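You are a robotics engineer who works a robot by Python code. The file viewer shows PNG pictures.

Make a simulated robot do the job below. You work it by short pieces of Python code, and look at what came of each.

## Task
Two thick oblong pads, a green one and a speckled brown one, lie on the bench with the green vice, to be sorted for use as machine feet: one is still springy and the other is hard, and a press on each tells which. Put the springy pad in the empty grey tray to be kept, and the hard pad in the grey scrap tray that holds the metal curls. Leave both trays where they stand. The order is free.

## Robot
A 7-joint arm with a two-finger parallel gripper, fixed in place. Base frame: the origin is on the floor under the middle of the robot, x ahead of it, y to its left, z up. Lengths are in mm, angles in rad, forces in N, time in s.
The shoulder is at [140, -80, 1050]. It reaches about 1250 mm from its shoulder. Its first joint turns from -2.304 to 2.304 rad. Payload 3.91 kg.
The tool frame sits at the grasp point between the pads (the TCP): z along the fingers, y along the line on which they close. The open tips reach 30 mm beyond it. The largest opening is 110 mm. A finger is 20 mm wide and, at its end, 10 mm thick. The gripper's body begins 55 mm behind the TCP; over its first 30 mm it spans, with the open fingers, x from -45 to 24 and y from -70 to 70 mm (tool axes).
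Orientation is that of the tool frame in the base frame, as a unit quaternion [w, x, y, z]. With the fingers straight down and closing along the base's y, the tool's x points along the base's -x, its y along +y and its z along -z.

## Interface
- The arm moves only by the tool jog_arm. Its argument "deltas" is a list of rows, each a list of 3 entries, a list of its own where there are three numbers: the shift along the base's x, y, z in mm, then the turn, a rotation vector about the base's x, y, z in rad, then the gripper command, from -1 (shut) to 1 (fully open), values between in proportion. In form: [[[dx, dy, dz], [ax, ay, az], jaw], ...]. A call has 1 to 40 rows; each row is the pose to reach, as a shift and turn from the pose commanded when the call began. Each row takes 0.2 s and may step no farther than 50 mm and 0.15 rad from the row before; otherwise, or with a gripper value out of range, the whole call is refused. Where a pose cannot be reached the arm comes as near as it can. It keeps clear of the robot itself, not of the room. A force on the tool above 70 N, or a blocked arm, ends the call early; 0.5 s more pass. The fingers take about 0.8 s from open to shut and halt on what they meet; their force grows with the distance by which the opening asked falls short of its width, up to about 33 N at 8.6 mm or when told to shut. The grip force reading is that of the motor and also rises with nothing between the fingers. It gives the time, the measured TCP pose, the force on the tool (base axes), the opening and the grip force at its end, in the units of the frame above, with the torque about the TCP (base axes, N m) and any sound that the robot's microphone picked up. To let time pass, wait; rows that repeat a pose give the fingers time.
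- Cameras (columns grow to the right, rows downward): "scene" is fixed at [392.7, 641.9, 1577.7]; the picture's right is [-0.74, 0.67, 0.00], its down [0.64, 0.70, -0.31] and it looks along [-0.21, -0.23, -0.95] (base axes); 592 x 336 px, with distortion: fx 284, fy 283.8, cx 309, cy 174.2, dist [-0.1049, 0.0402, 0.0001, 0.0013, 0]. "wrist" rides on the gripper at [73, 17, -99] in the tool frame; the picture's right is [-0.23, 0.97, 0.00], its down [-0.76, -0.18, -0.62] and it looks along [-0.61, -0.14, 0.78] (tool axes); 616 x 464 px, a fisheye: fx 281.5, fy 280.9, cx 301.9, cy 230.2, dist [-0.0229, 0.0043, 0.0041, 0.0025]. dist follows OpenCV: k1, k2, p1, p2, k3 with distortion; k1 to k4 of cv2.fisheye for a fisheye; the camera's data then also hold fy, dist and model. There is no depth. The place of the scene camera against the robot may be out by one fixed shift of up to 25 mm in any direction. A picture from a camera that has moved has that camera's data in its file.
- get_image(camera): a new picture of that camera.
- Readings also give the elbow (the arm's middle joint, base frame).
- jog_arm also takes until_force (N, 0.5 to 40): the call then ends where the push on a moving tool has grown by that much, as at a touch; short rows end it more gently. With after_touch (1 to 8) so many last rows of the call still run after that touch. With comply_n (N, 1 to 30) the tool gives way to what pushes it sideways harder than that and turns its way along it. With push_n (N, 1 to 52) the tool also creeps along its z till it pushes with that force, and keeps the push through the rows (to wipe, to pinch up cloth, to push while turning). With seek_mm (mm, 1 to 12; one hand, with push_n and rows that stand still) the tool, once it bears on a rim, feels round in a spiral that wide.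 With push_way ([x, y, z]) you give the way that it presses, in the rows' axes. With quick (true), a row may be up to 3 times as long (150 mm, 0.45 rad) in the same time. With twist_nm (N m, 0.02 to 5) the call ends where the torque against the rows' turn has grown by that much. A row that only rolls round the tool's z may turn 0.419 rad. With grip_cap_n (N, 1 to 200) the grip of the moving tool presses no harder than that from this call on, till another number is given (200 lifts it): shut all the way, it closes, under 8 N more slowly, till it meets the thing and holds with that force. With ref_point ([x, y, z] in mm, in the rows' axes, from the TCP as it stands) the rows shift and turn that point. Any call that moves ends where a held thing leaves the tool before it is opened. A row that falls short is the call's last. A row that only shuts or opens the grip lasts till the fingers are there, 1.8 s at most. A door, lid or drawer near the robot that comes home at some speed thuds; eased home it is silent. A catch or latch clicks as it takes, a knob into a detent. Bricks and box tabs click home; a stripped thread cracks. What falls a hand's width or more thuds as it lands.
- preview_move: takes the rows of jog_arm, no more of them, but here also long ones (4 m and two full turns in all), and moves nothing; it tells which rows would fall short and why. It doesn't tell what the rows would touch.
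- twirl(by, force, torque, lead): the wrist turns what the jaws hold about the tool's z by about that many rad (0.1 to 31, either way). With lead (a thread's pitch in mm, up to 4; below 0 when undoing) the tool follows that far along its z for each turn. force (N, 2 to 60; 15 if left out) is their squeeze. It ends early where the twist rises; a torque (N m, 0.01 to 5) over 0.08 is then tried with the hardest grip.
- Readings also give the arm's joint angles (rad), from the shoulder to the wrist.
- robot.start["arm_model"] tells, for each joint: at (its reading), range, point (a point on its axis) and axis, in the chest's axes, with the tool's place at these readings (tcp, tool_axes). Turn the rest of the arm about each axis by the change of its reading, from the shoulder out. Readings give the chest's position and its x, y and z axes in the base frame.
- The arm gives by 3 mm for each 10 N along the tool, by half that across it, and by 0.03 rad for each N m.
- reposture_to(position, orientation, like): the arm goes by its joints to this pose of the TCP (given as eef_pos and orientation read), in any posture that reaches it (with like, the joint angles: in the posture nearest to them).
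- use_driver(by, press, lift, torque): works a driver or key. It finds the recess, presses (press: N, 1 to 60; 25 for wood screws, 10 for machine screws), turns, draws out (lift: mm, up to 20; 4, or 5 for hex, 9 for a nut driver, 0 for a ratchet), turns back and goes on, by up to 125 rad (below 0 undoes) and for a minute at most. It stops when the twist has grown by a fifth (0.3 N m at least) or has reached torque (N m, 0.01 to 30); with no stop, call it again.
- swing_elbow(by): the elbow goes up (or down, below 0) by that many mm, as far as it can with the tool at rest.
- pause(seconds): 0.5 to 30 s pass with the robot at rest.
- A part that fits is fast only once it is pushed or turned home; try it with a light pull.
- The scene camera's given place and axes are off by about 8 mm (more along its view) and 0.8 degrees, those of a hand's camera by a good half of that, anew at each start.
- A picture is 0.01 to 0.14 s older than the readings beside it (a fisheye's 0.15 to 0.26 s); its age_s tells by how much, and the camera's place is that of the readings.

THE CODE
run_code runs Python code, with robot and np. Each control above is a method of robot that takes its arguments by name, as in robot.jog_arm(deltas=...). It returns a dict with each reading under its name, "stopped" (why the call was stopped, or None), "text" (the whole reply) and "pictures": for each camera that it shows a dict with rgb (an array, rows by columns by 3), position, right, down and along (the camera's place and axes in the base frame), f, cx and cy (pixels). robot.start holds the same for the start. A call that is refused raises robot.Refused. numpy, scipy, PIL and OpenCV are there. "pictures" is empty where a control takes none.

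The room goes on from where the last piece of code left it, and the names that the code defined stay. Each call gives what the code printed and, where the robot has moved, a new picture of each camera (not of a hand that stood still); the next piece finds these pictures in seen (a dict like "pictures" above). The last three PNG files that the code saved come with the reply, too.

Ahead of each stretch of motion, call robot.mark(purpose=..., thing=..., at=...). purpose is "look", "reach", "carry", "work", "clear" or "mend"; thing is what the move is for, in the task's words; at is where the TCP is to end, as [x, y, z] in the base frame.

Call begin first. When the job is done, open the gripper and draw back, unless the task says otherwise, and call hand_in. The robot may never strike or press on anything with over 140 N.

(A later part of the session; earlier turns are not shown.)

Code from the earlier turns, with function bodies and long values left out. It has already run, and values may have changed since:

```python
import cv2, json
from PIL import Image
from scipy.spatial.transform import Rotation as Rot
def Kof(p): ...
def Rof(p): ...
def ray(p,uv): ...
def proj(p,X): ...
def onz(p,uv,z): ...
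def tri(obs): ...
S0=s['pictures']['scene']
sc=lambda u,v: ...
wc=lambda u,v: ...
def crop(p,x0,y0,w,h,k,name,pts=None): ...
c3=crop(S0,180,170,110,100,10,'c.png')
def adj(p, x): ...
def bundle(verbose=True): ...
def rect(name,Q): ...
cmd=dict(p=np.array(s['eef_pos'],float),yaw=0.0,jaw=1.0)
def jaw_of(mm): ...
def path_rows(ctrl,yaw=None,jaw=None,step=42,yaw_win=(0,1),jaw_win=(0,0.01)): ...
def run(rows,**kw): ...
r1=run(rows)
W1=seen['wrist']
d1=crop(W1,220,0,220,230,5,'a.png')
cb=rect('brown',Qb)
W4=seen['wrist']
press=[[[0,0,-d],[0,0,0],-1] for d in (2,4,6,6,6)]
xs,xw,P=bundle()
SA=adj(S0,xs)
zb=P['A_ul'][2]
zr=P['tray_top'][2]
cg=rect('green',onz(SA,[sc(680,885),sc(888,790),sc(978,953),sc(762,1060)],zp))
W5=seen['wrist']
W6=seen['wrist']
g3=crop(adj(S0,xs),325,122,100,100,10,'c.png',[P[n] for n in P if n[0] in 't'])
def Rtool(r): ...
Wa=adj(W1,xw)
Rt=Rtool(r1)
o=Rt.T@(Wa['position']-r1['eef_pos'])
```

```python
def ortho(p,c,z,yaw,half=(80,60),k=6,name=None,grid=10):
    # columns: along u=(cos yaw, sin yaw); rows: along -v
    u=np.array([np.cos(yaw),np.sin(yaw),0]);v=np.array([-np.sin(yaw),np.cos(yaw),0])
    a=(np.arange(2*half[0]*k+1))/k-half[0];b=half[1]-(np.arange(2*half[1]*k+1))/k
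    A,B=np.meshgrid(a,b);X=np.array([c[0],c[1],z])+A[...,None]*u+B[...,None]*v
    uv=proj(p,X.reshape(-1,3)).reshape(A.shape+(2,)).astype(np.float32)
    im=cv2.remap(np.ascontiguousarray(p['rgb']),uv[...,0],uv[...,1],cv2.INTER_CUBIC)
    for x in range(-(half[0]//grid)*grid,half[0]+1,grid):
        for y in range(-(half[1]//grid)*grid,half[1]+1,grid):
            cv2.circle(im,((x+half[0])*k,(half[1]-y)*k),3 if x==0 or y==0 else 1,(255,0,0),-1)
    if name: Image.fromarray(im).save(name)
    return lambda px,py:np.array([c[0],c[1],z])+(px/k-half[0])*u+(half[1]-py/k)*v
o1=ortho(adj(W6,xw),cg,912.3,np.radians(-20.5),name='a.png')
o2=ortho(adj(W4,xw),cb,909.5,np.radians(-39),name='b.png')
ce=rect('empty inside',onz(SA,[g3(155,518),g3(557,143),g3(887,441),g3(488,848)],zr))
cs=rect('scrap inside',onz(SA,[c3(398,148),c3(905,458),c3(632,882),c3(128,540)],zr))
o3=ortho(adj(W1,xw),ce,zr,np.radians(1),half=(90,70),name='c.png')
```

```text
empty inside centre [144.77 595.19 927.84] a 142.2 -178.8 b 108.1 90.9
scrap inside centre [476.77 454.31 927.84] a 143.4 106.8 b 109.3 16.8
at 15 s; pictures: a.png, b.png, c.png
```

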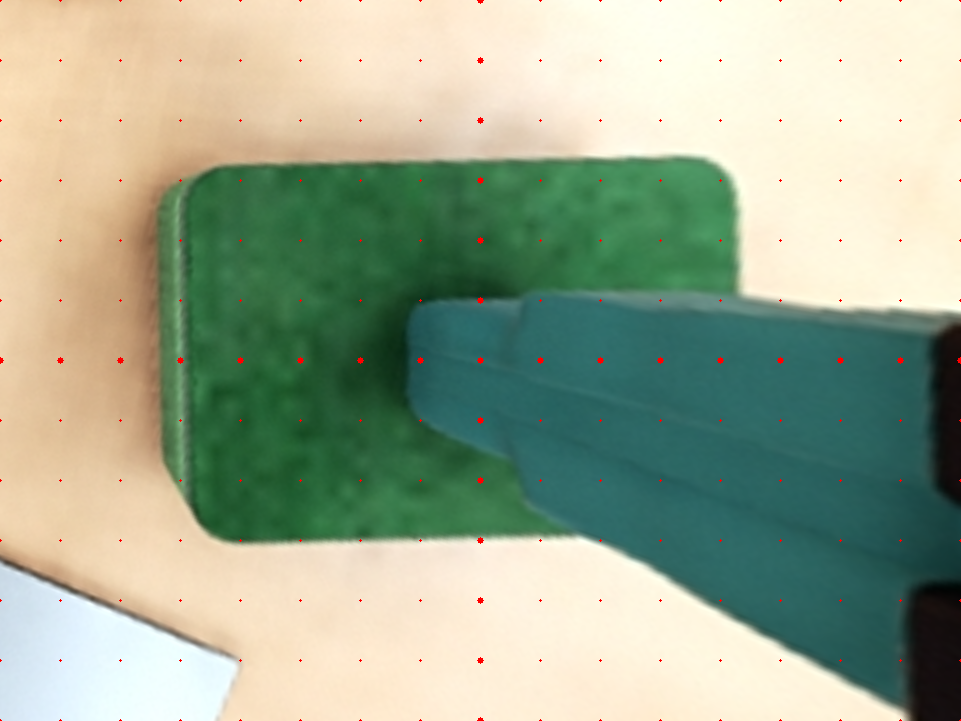

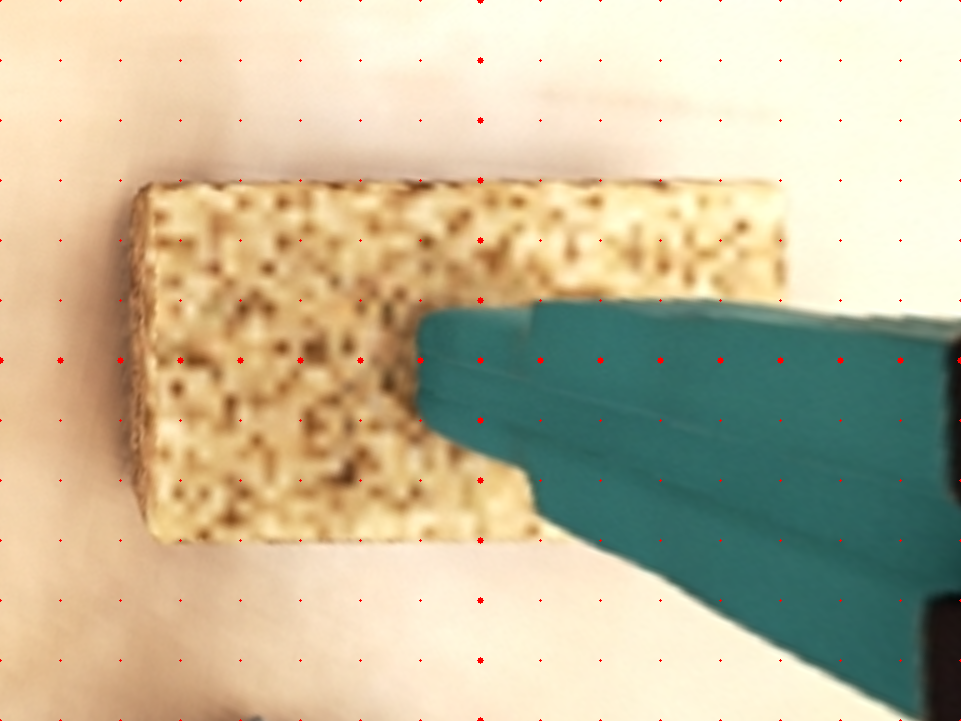

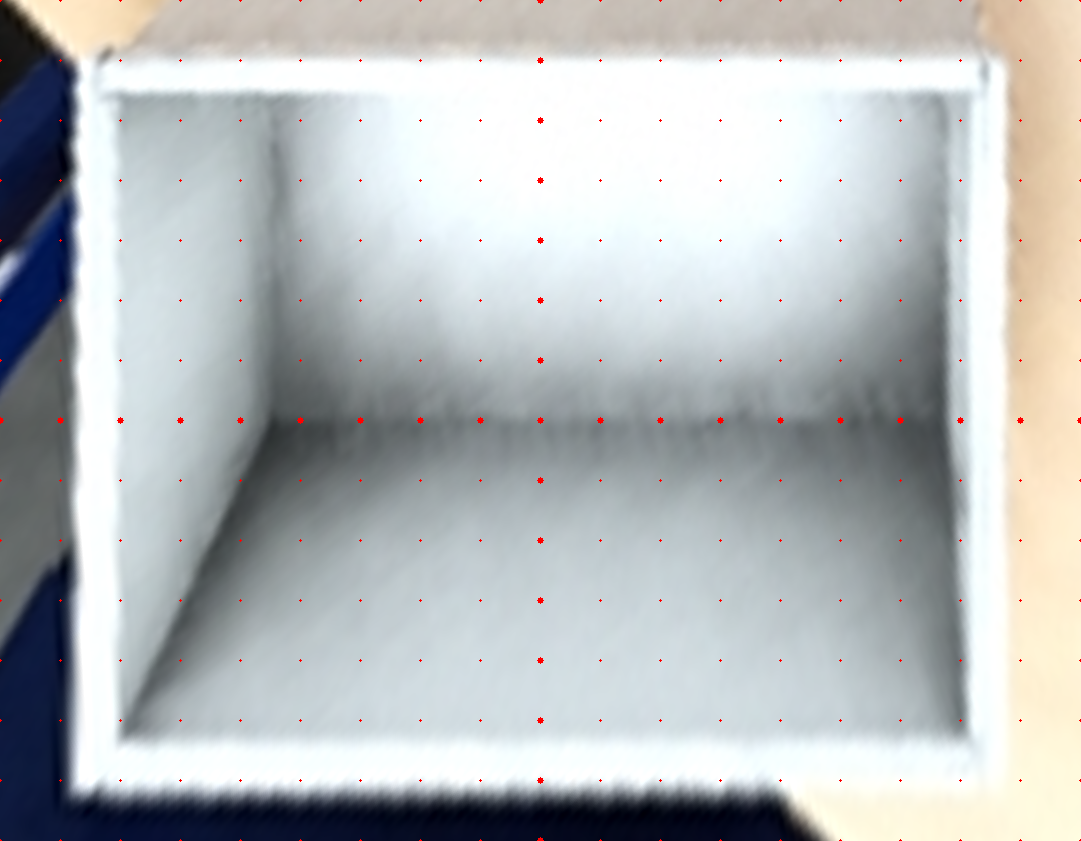

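```python
cg2=o1(464,349);cb2=o2(470,362);ce2=o3(543,418);print(cg2,cb2,ce2)
goal=[float(cg2[0]),float(cg2[1]),920.0]
robot.mark(purpose='reach',thing='green pad',at=goal)
rows=path_rows([[goal[0],goal[1],960]],yaw=np.radians(-19.4),jaw=jaw_of(88),step=8,jaw_win=(0.4,0.5),yaw_win=(0.4,1))
print(len(rows),[ (round(x[0][2],1),round(x[2],2)) for x in rows])
r=run(rows)
if r['opening']>80:
    r=run(path_rows([goal],step=14))
```

```text
[176.75 890.85 912.3 ] [286.88 695.4  909.5 ] [145.27 595.53 927.84]
5 [(2.6, -1.0), (8.9, -1.0), (16.5, 0.6), (22.8, 0.6), (25.4, 0.6)]
clock: 16.7
eef_pos: [177.4, 891.3, 961.9]
orientation: [0.0, 0.171, 0.985, 0.001]
wrist_force: [0.3, 0.5, -0.1]
ft_torque: [-0.01, 0.01, -0.03]
opening: 88.4
grip_force: 0.0
joint angles: [-1.522, 1.026, 0.028, 0.887, -0.026, 1.229, 1.888]
elbow: [160.6, 406.1, 1292.6]
joints allow a turn about the tool's z of: [1.222, -5.236]
chest position: [140.1, -0.5, 1049.2]
chest axes: [[1.0, 0.0, 0.0], [0.0, 1.0, -0.0001], [0.0, 0.0001, 1.0]]
clock: 18.1
eef_pos: [177.1, 890.0, 919.1]
orientation: [0.0, 0.171, 0.985, 0.001]
wrist_force: [0.0, -0.4, -0.4]
ft_torque: [0.0, 0.01, 0.0]
opening: 88.4
grip_force: 0.1
joint angles: [-1.522, 1.058, 0.026, 0.909, -0.026, 1.175, 1.887]
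elbow: [162.5, 414.3, 1276.3]
joints allow a turn about the tool's z of: [1.222, -5.236]
chest position: [140.1, -0.5, 1049.2]
chest axes: [[1.0, 0.0, 0.0], [0.0, 1.0, -0.0001], [0.0, 0.0001, 1.0]]
at 18 s; pictures: scene, wrist
```

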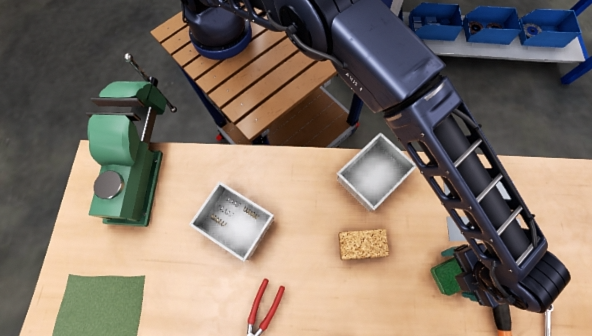

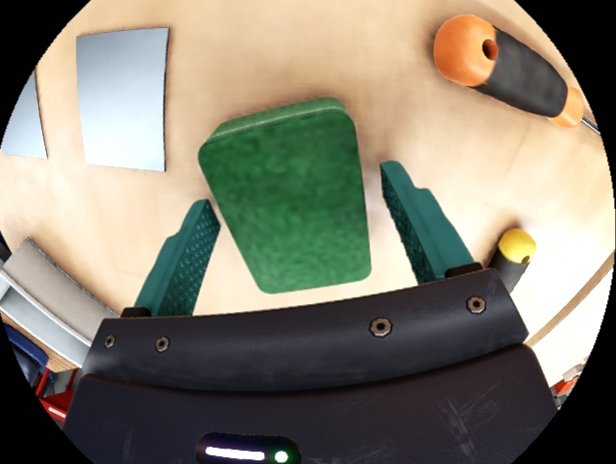

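```python
r=run([[[0,0,0],[0,0,0],-1]],grip_cap_n=12)
```

```text
clock: 23.2
eef_pos: [177.2, 890.5, 919.4]
orientation: [0.0, 0.171, 0.985, 0.0]
wrist_force: [-0.4, 0.5, 1.1]
mean force: [0.04, 0.07, 0.66]
ft_torque: [-0.02, -0.02, 0.02]
opening: 42.2
grip_force: 7.5
joint angles: [-1.52, 1.059, 0.026, 0.906, -0.024, 1.176, 1.887]
elbow: [162.1, 411.9, 1276.8]
joints allow a turn about the tool's z of: [1.222, -5.236]
chest position: [140.1, -0.5, 1049.2]
chest axes: [[1.0, 0.0, 0.0], [0.0, 1.0, 0.0], [0.0, 0.0, 1.0]]
at 23 s; pictures: scene, wrist
```

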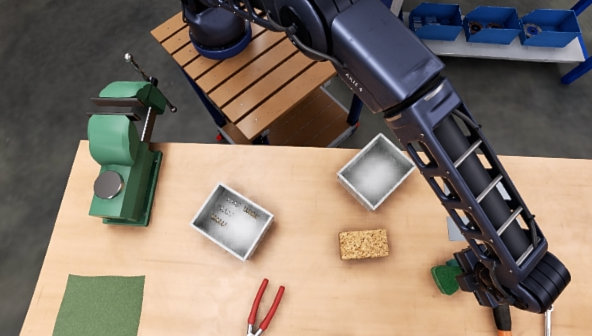

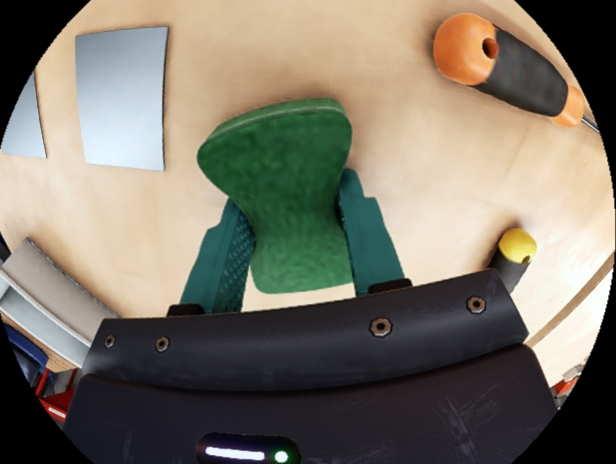

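```python
goal=[float(ce2[0]),float(ce2[1]),985.0]
rows=path_rows([[cmd['p'][0],cmd['p'][1],1005],[goal[0],goal[1]+5,1030],goal],yaw=np.radians(1.1),yaw_win=(0.25,0.85))
print(len(rows),robot.preview_move(deltas=rows)['text']);print(np.array([x[0] for x in rows])+cmd['p'])
robot.mark(purpose='carry',thing='green (springy) pad to the empty grey tray',at=[goal[0],goal[1],922])
r=run(rows,grip_cap_n=7.5)
```

```text
13 every row is in reach
[[ 176.73  890.66  926.05]
 [ 176.43  887.92  942.67]
 [ 175.24  876.91  965.71]
 [ 172.67  853.27  987.72]
 [ 169.02  819.57 1003.53]
 [ 164.79  780.54 1013.1 ]
 [ 160.35  739.66 1018.  ]
 [ 156.02  699.5  1020.11]
 [ 152.02  662.24 1019.28]
 [ 148.65  630.25 1014.35]
 [ 146.27  606.99 1004.05]
 [ 145.34  596.88  990.89]
 [ 145.27  595.53  985.  ]]
clock: 26.3
eef_pos: [146.8, 595.5, 984.9]
orientation: [0.0, -0.009, 1.0, 0.0]
wrist_force: [0.1, 0.3, -0.3]
ft_torque: [0.02, -0.01, -0.02]
opening: 41.4
grip_force: 7.1
joint angles: [-1.471, 0.482, 0.113, 1.873, -0.073, 0.791, 1.606]
elbow: [165.4, 211.4, 1507.6]
joints allow a turn about the tool's z of: [1.92, -5.411]
chest position: [140.1, -0.5, 1049.2]
chest axes: [[1.0, 0.0, 0.0], [0.0, 1.0, 0.0], [0.0, 0.0, 1.0]]
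at 26 s; pictures: scene, wrist
```

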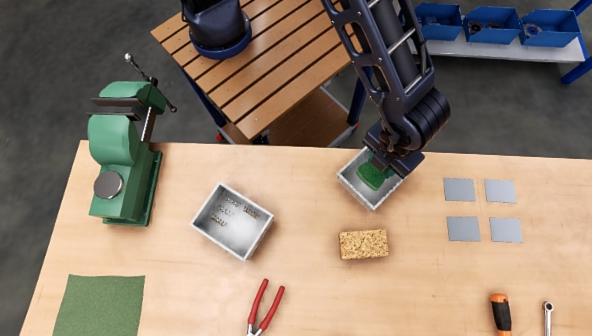

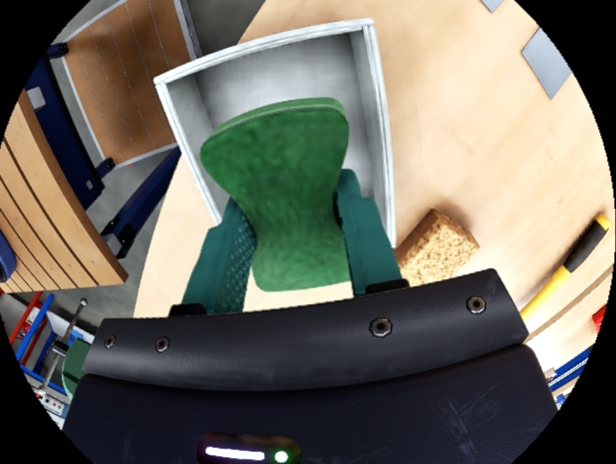

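```python
W7=seen['wrist']
o4=ortho(adj(W7,xw),ce2,zr,np.radians(1.1),half=(90,70),name='a.png')
```

```text
at 26 s; pictures: a.png
```

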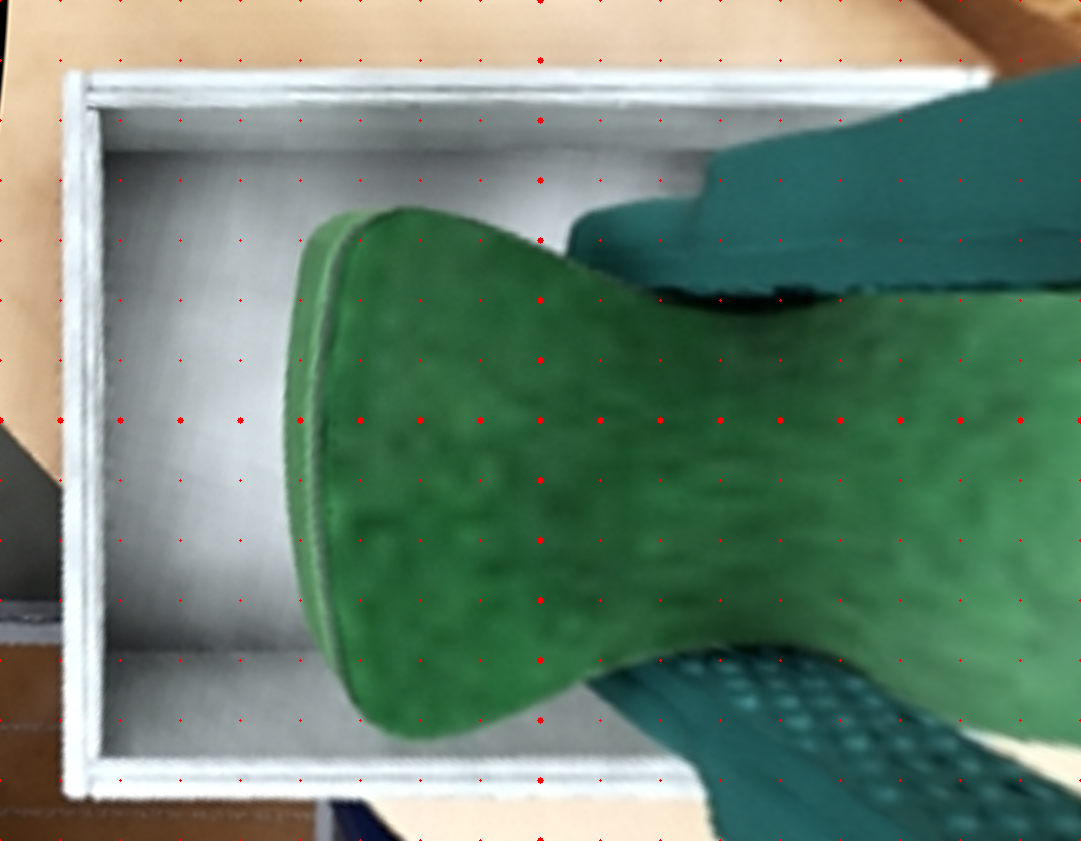

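```python
ce3=o4(531,431);print(ce3)
robot.mark(purpose='carry',thing='green (springy) pad to the empty grey tray',at=[float(ce3[0]),float(ce3[1]),922])
r=run(path_rows([[ce3[0],ce3[1],931]],step=18))
if abs(r['wrist_force'][2])<2.5:
    r=run([[[0,0,-2.0*i],[0,0,0],-1] for i in range(1,8)],until_force=2)
```

```text
[143.8  593.67 927.84]
clock: 27.7
eef_pos: [143.4, 593.3, 933.0]
orientation: [0.0, -0.009, 1.0, 0.0]
wrist_force: [-0.5, 0.2, -0.9]
ft_torque: [-0.01, 0.0, -0.01]
opening: 41.4
grip_force: 7.8
joint angles: [-1.48, 0.545, 0.106, 1.897, -0.086, 0.703, 1.618]
elbow: [163.9, 241.1, 1489.8]
joints allow a turn about the tool's z of: [2.094, -5.411]
chest position: [140.1, -0.5, 1049.2]
chest axes: [[1.0, 0.0, 0.0], [0.0, 1.0, 0.0], [0.0, 0.0, 1.0]]
clock: 29.6
eef_pos: [143.1, 594.1, 923.7]
orientation: [0.0, -0.009, 1.0, 0.0]
wrist_force: [-0.1, -0.3, 1.3]
ft_torque: [0.0, 0.03, 0.02]
opening: 41.4
grip_force: 7.4
joint angles: [-1.482, 0.557, 0.105, 1.899, -0.086, 0.688, 1.618]
elbow: [161.3, 242.2, 1483.9]
joints allow a turn about the tool's z of: [2.094, -5.411]
chest position: [140.1, -0.6, 1049.2]
chest axes: [[1.0, 0.0, 0.0], [0.0, 1.0, 0.0], [0.0, 0.0, 1.0]]
stopped in row 7: the force on the tool changed by as much as was asked; the commanded pose now lies on the row's line, as far along as the tool got
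at 30 s; pictures: scene, wrist
```

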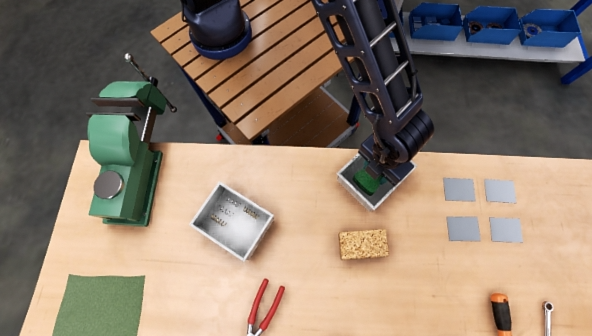

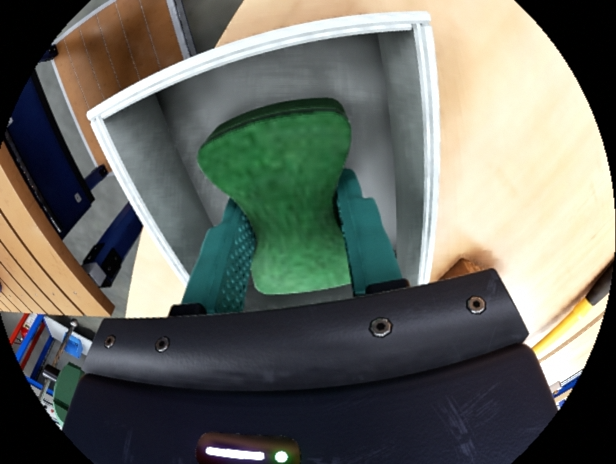

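```python
robot.mark(purpose='clear',thing='green (springy) pad',at=[float(v) for v in cmd['p']])
r=run([[[0,0,0],[0,0,0],jaw_of(71)]])
```

```text
clock: 30.4
eef_pos: [143.1, 594.1, 923.4]
orientation: [0.0, -0.009, 1.0, 0.0]
wrist_force: [-0.1, 0.2, 0.0]
mean force: [0.39, 0.09, 0.42]
ft_torque: [0.02, 0.01, 0.0]
opening: 71.4
grip_force: 0.0
joint angles: [-1.482, 0.557, 0.105, 1.899, -0.086, 0.688, 1.618]
elbow: [162.7, 244.2, 1485.6]
joints allow a turn about the tool's z of: [2.094, -5.411]
chest position: [140.1, -0.5, 1049.2]
chest axes: [[1.0, 0.0, 0.0], [0.0, 1.0, 0.0], [0.0, 0.0, 1.0]]
at 30 s; pictures: scene, wrist
```

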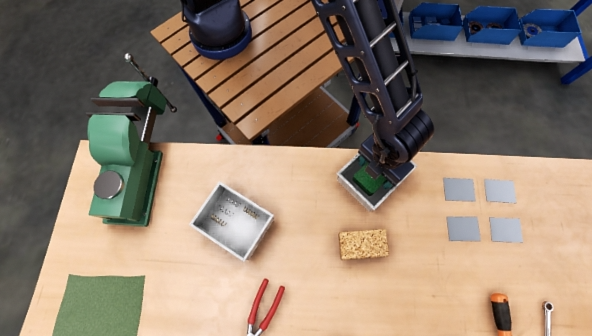

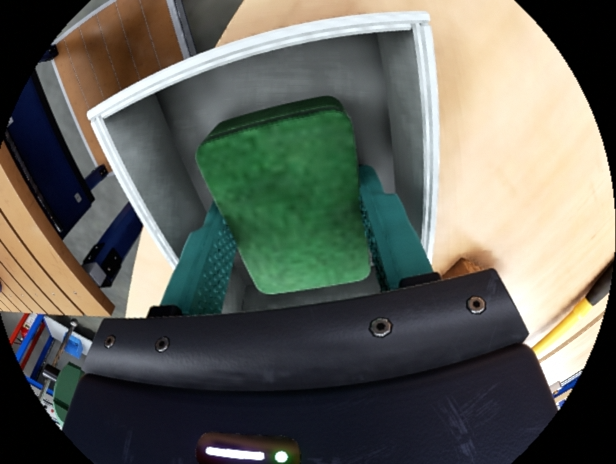

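```python
p=cmd['p'].copy();goal=[float(cb2[0]),float(cb2[1]),955.0]
rows=path_rows([[p[0],p[1],945],[p[0],p[1],998],[goal[0],goal[1],1000],goal],yaw=np.radians(-38.7),jaw=jaw_of(86),step=36,yaw_win=(0.33,0.95),jaw_win=(0.45,0.46))
print(len(rows),robot.preview_move(deltas=rows)['text']);print(np.array([list(np.array(x[0])+p)+[x[1][2],x[2]] for x in rows]))
robot.mark(purpose='reach',thing='speckled brown (hard) pad',at=[goal[0],goal[1],919])
r=run(rows)
```

```text
12 every row is in reach
[[143.1  594.1  928.74  -0.     0.29]
 [143.1  594.1  942.68  -0.     0.29]
 [143.1  594.1  963.73  -0.     0.29]
 [151.08 599.72 986.33  -0.     0.29]
 [174.28 616.07 995.35  -0.04   0.29]
 [200.08 634.24 998.47  -0.13   0.56]
 [226.01 652.51 998.87  -0.25   0.56]
 [250.33 669.65 995.79  -0.39   0.56]
 [270.68 683.99 987.36  -0.52   0.56]
 [283.12 692.75 973.18  -0.63   0.56]
 [286.64 695.23 960.03  -0.69   0.56]
 [286.88 695.4  955.    -0.69   0.56]]
clock: 33.1
eef_pos: [287.4, 695.0, 955.2]
orientation: [-0.001, 0.332, 0.943, -0.001]
wrist_force: [0.2, -0.4, 0.5]
ft_torque: [-0.01, -0.02, 0.0]
opening: 86.4
grip_force: 0.1
joint angles: [-1.426, 0.682, -0.063, 1.576, 0.056, 0.887, 2.018]
elbow: [197.0, 292.2, 1442.7]
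joints allow a turn about the tool's z of: [1.571, -5.76]
chest position: [140.1, -0.5, 1049.2]
chest axes: [[1.0, 0.0, 0.0], [0.0, 1.0, 0.0], [0.0, 0.0, 1.0]]
at 33 s; pictures: scene, wrist
```

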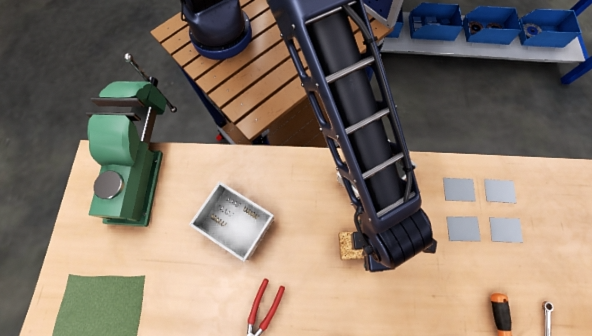

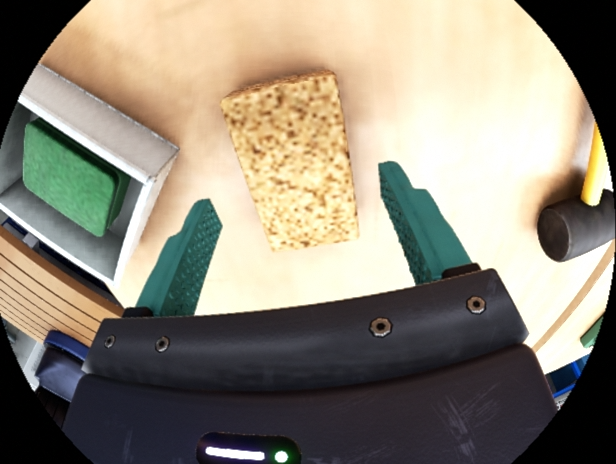

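```python
r=run(path_rows([[cb2[0],cb2[1],919]],step=14))
if np.linalg.norm(r['wrist_force'])<3 and not r['stopped']:
    r=run([[[0,0,0],[0,0,0],-1]],grip_cap_n=20)
o5=ortho(adj(S0,xs),cs,886,np.radians(-73.2),half=(90,70),name='a.png')
```

```text
clock: 34.5
eef_pos: [289.1, 693.9, 919.0]
orientation: [-0.001, 0.332, 0.943, -0.001]
wrist_force: [-0.4, -0.4, 0.0]
ft_torque: [-0.02, -0.02, -0.01]
opening: 86.4
grip_force: 0.1
joint angles: [-1.422, 0.721, -0.061, 1.59, 0.059, 0.833, 2.012]
elbow: [199.2, 304.4, 1426.1]
joints allow a turn about the tool's z of: [1.571, -5.76]
chest position: [140.1, -0.5, 1049.2]
chest axes: [[1.0, 0.0, 0.0], [0.0, 1.0, -0.0001], [0.0, 0.0001, 1.0]]
clock: 36.2
eef_pos: [289.1, 694.0, 919.2]
orientation: [-0.001, 0.332, 0.943, -0.001]
wrist_force: [-0.6, -0.1, -0.3]
mean force: [-0.02, 0.14, 0.09]
ft_torque: [0.06, -0.03, -0.03]
opening: 61.1
grip_force: 20.1
joint angles: [-1.422, 0.721, -0.061, 1.59, 0.059, 0.833, 2.012]
elbow: [199.2, 304.4, 1426.1]
joints allow a turn about the tool's z of: [1.571, -5.76]
chest position: [140.1, -0.5, 1049.2]
chest axes: [[1.0, 0.0, 0.0], [0.0, 1.0, 0.0], [0.0, 0.0, 1.0]]
at 36 s; pictures: scene, wrist, a.png
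```

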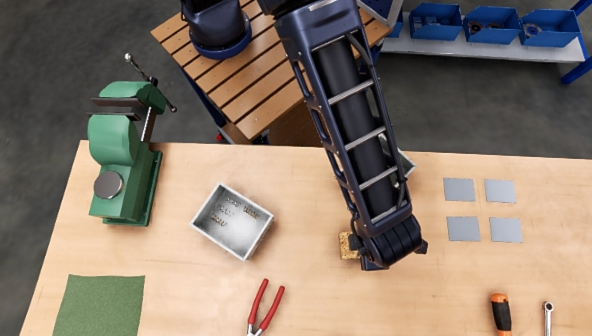

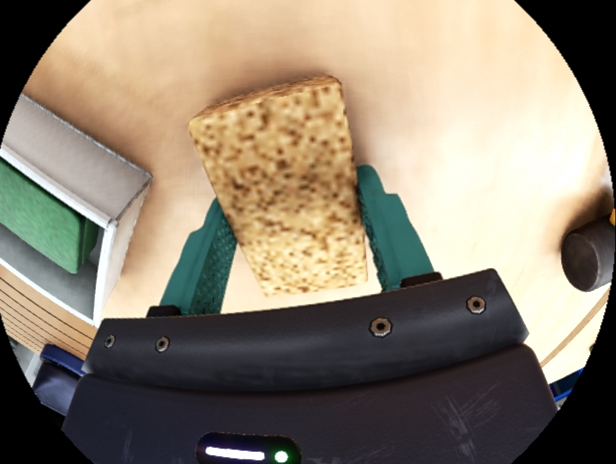

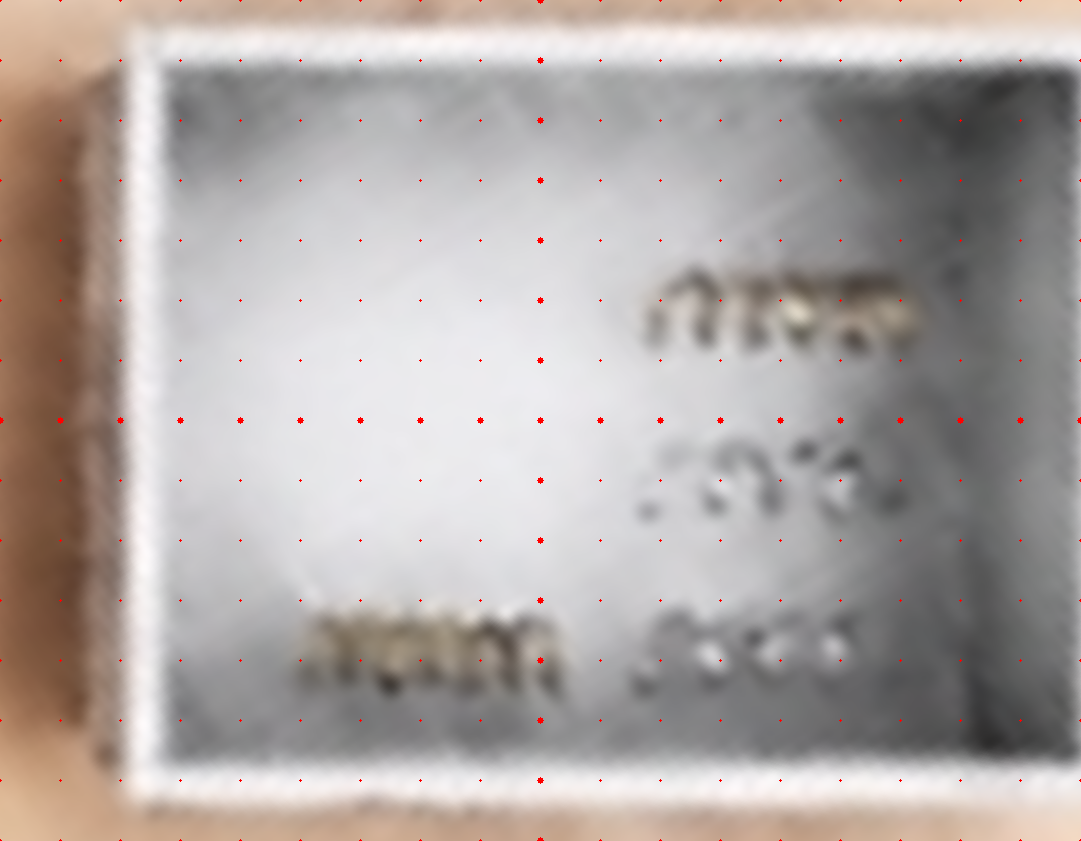

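```python
print('vice base edge',onz(SA,[(162,152),(147,226)],zb),'jaw',onz(SA,[(143,104),(140,120)],1040))
ys=np.radians(-73.2);us=np.array([np.cos(ys),np.sin(ys),0])
g=cs-6*us;p=cmd['p'].copy();goal=[float(g[0]),float(g[1]),985.0]
rows=path_rows([[p[0],p[1],1000],[goal[0]-3,goal[1]+4,1025],goal],yaw=ys,yaw_win=(0.25,0.85))
print(len(rows),robot.preview_move(deltas=rows)['text']);print(np.array([x[0] for x in rows])+p)
robot.mark(purpose='carry',thing='speckled brown (hard) pad to the scrap tray',at=[goal[0],goal[1],930])
r=run(rows)
```

```text
vice base edge [[512.86 167.75 878.36]
 [653.21 309.12 878.36]] jaw [[ 457.17  151.02 1040.  ]
 [ 483.17  181.34 1040.  ]]
13 every row is in reach
[[ 287.02  695.24  925.03]
 [ 288.92  692.86  941.51]
 [ 296.42  683.48  963.95]
 [ 311.88  664.17  984.68]
 [ 333.28  637.43  999.36]
 [ 357.8   606.79 1008.31]
 [ 383.4   574.8  1013.01]
 [ 408.53  543.4  1015.24]
 [ 431.85  514.24 1014.95]
 [ 451.95  489.09 1011.16]
 [ 466.94  470.28 1002.72]
 [ 474.06  461.31  990.8 ]
 [ 475.04  460.05  985.  ]]
clock: 39.4
eef_pos: [476.7, 459.8, 985.9]
orientation: [0.001, 0.596, 0.803, -0.001]
wrist_force: [-0.4, -0.3, -0.7]
ft_torque: [0.02, 0.0, 0.0]
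opening: 61.1
grip_force: 19.6
joint angles: [-1.216, 0.435, -0.25, 1.965, 0.147, 0.761, 2.161]
elbow: [244.2, 164.1, 1523.3]
joints allow a turn about the tool's z of: [1.571, -6.283]
chest position: [140.2, -0.5, 1049.2]
chest axes: [[1.0, 0.0, -0.0001], [0.0, 1.0, 0.0], [0.0001, 0.0, 1.0]]
at 39 s; pictures: scene, wrist
```

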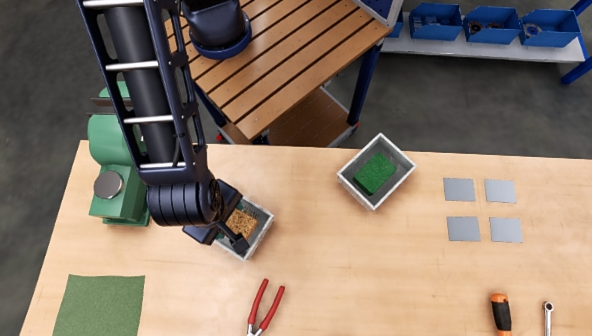

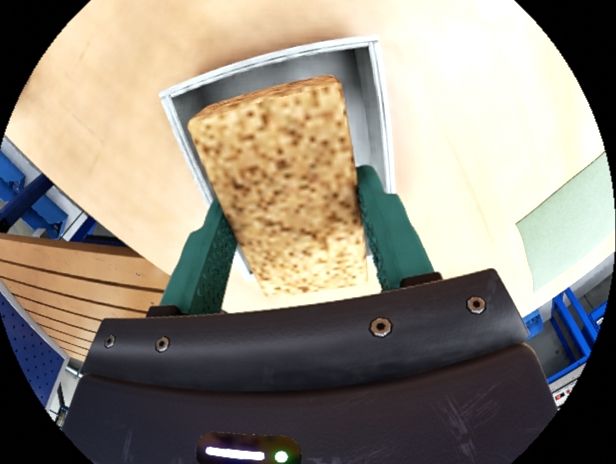

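```python
W8=seen['wrist'];tcp=np.array(r['eef_pos'])
o6=ortho(adj(W8,xw),tcp,zr,ys,half=(90,70),name='a.png')
o7=ortho(adj(W8,xw),tcp,tcp[2]-9.7,ys,half=(90,70),name='b.png')
```

```text
at 39 s; pictures: a.png, b.png
```

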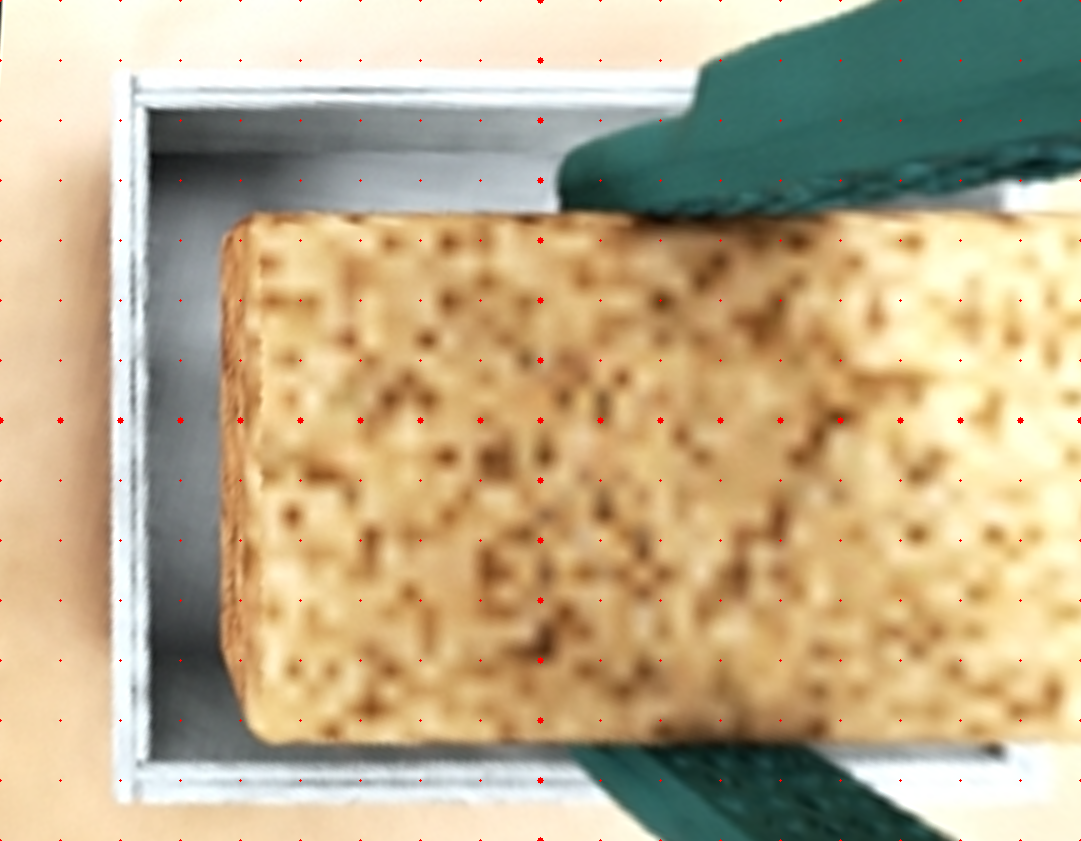

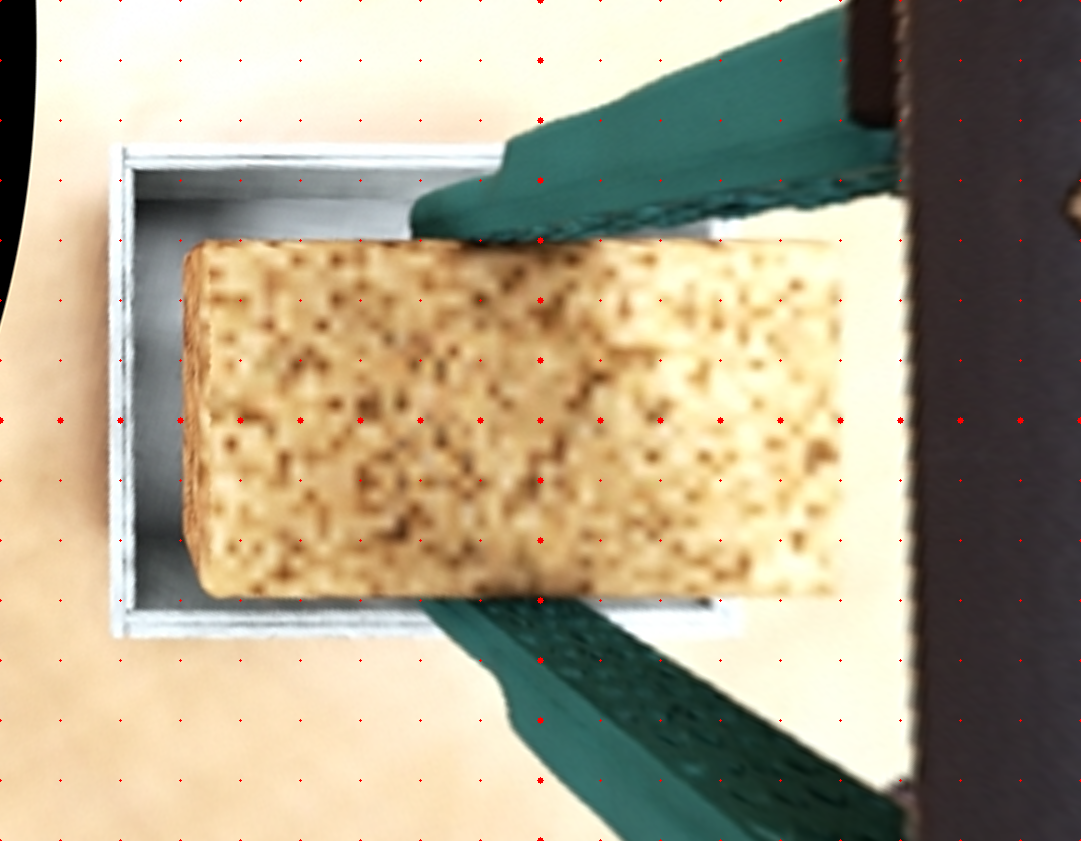

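```python
g=o6(540,435);print(g)
robot.mark(purpose='carry',thing='speckled brown (hard) pad to the scrap tray',at=[float(g[0]),float(g[1]),926])
r=run(path_rows([[g[0],g[1],942]],step=16))
if abs(r['wrist_force'][2])<2.5:
    r=run([[[0,0,-2.0*i],[0,0,0],-1] for i in range(1,14)],until_force=2)
```

```text
[474.31 459.08 927.84]
clock: 40.6
eef_pos: [476.4, 459.2, 944.3]
orientation: [0.001, 0.597, 0.802, -0.001]
wrist_force: [-0.5, -0.4, -0.5]
ft_torque: [0.02, -0.03, 0.01]
opening: 61.1
grip_force: 19.2
joint angles: [-1.204, 0.489, -0.234, 1.988, 0.169, 0.684, 2.145]
elbow: [252.4, 189.3, 1507.5]
joints allow a turn about the tool's z of: [1.571, -6.283]
chest position: [140.1, -0.6, 1049.2]
chest axes: [[1.0, 0.0, 0.0], [0.0, 1.0, 0.0], [0.0, 0.0, 1.0]]
clock: 42.4
eef_pos: [477.0, 458.3, 934.8]
orientation: [0.002, 0.596, 0.803, -0.001]
wrist_force: [-0.1, -0.1, 1.4]
ft_torque: [-0.02, -0.02, 0.0]
opening: 61.1
grip_force: 19.4
joint angles: [-1.203, 0.499, -0.232, 1.99, 0.171, 0.672, 2.142]
elbow: [259.2, 191.7, 1504.0]
joints allow a turn about the tool's z of: [1.571, -6.283]
chest position: [140.1, -0.6, 1049.2]
chest axes: [[1.0, 0.0, 0.0], [0.0, 1.0, 0.0], [0.0, 0.0, 1.0]]
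stopped in row 6: the force on the tool changed by as much as was asked; the commanded pose now lies on the row's line, as far along as the tool got
at 42 s; pictures: scene, wrist
```

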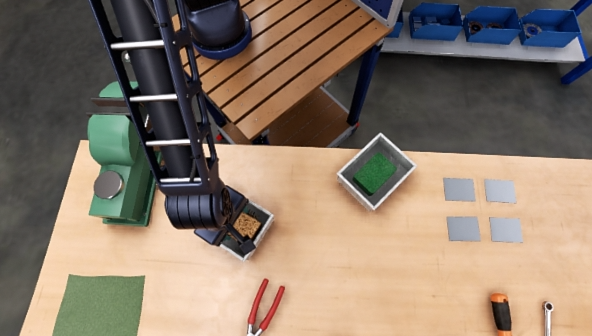

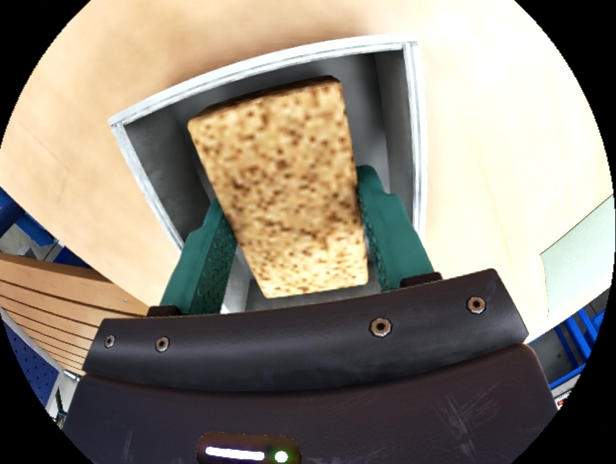

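```python
robot.mark(purpose='clear',thing='speckled brown (hard) pad',at=[float(v) for v in cmd['p']])
r=run([[[0,0,0],[0,0,0],jaw_of(72)]])
```

```text
clock: 43.1
eef_pos: [477.0, 458.3, 934.5]
orientation: [0.002, 0.596, 0.803, -0.001]
wrist_force: [0.2, -0.5, -0.8]
mean force: [0.14, -0.23, 0.31]
ft_torque: [-0.02, -0.02, -0.01]
opening: 72.0
grip_force: 0.0
joint angles: [-1.203, 0.499, -0.232, 1.99, 0.171, 0.672, 2.142]
elbow: [255.7, 193.9, 1503.9]
joints allow a turn about the tool's z of: [1.571, -6.283]
chest position: [140.1, -0.6, 1049.2]
chest axes: [[1.0, 0.0, 0.0], [0.0, 1.0, 0.0], [0.0, 0.0, 1.0]]
at 43 s; pictures: scene, wrist
```

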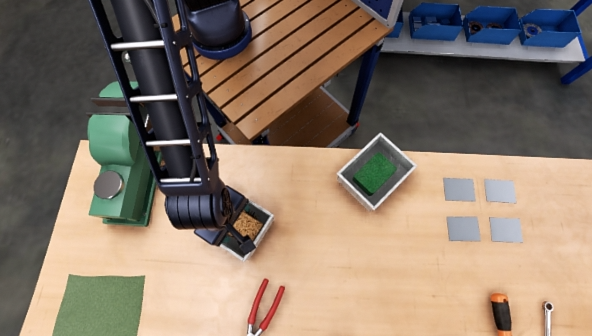

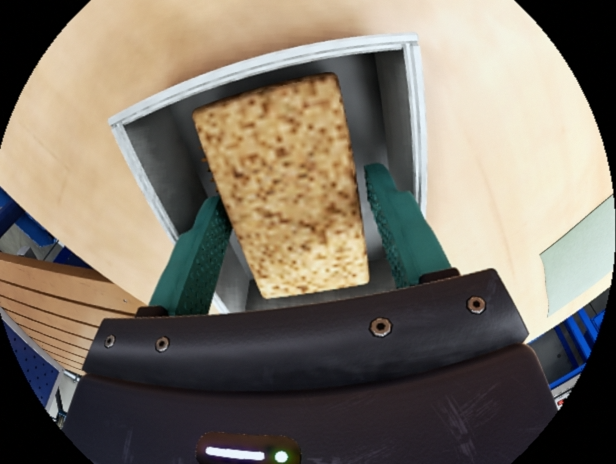

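```python
p=cmd['p'].copy();goal=[float(p[0]),float(p[1]),1085.0]
rows=path_rows([goal],jaw=1,step=32,jaw_win=(0.49,0.5))
print([(round(x[0][2]),round(x[2],2)) for x in rows])
robot.mark(purpose='clear',thing='speckled brown (hard) pad',at=goal)
r=run(rows)
Sf=robot.get_image(camera='scene')['pictures']['scene'];Wf=robot.get_image(camera='wrist')['pictures']['wrist']
corners=list(onz(SA,[c3(396,117),c3(943,450),c3(643,918),c3(92,545)],zr))+[P[n] for n in P if n.startswith('tray_')]
crop(adj(Sf,xs),175,120,260,160,6,'a.png',corners)
crop(adj(Wf,xw),190,10,220,210,5,'b.png',corners[:4])
```

```text
[(8, 0.31), (30, 0.31), (59, 0.31), (91, 1.0), (120, 1.0), (142, 1.0), (150, 1.0)]
clock: 45.1
eef_pos: [474.1, 459.5, 1084.7]
orientation: [0.002, 0.596, 0.803, 0.0]
wrist_force: [0.1, 0.5, -0.4]
ft_torque: [0.01, 0.02, 0.01]
opening: 110.1
grip_force: 0.1
joint angles: [-1.239, 0.319, -0.267, 1.899, 0.098, 0.937, 2.204]
elbow: [219.0, 116.8, 1552.1]
joints allow a turn about the tool's z of: [0.873, -6.283]
chest position: [140.1, -0.6, 1049.2]
chest axes: [[1.0, 0.0, 0.0], [0.0, 1.0, 0.0], [0.0, 0.0, 1.0]]
at 45 s; pictures: scene, wrist, a.png, b.png
```

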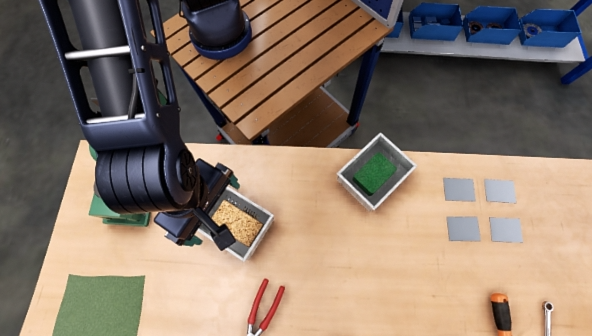

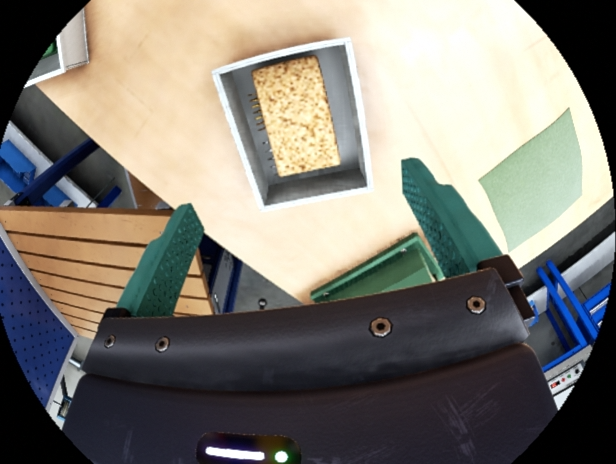

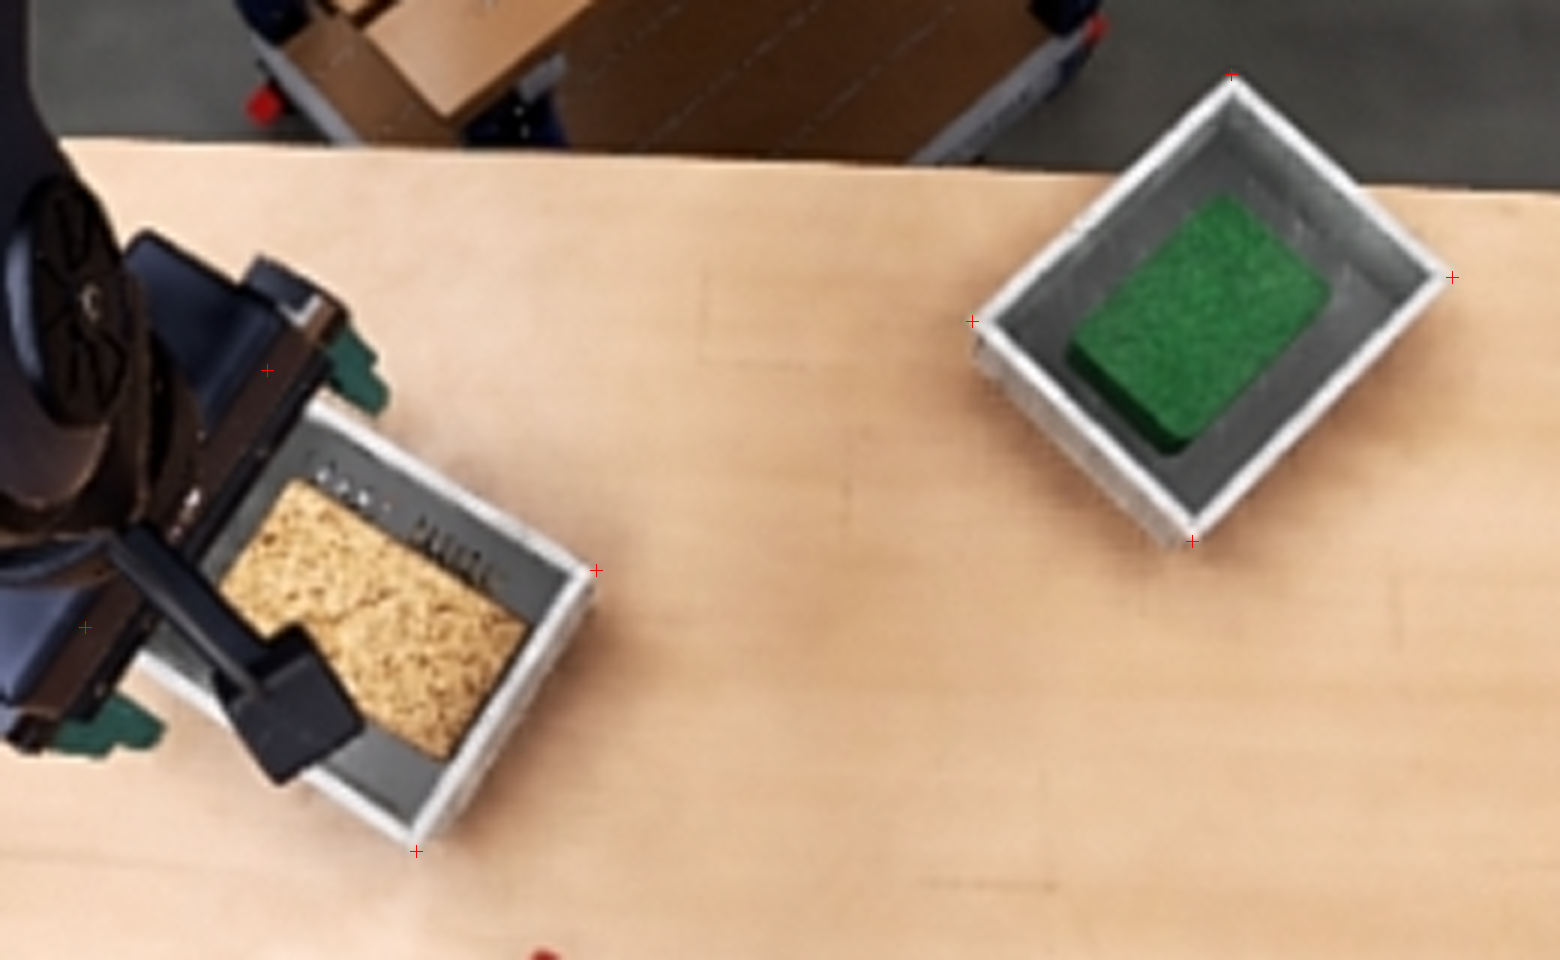

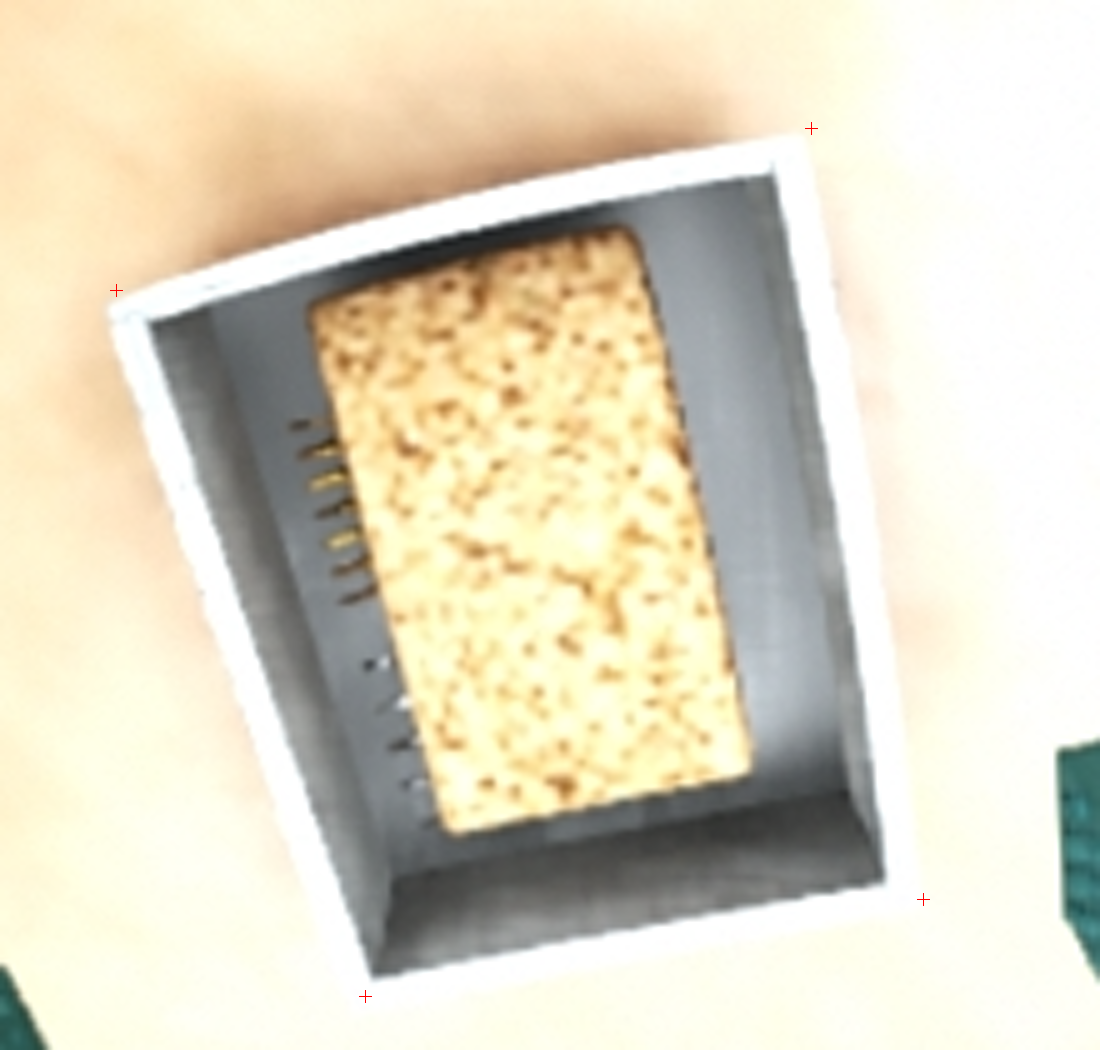

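Request:
hand_in()

```text
Handed in.
```

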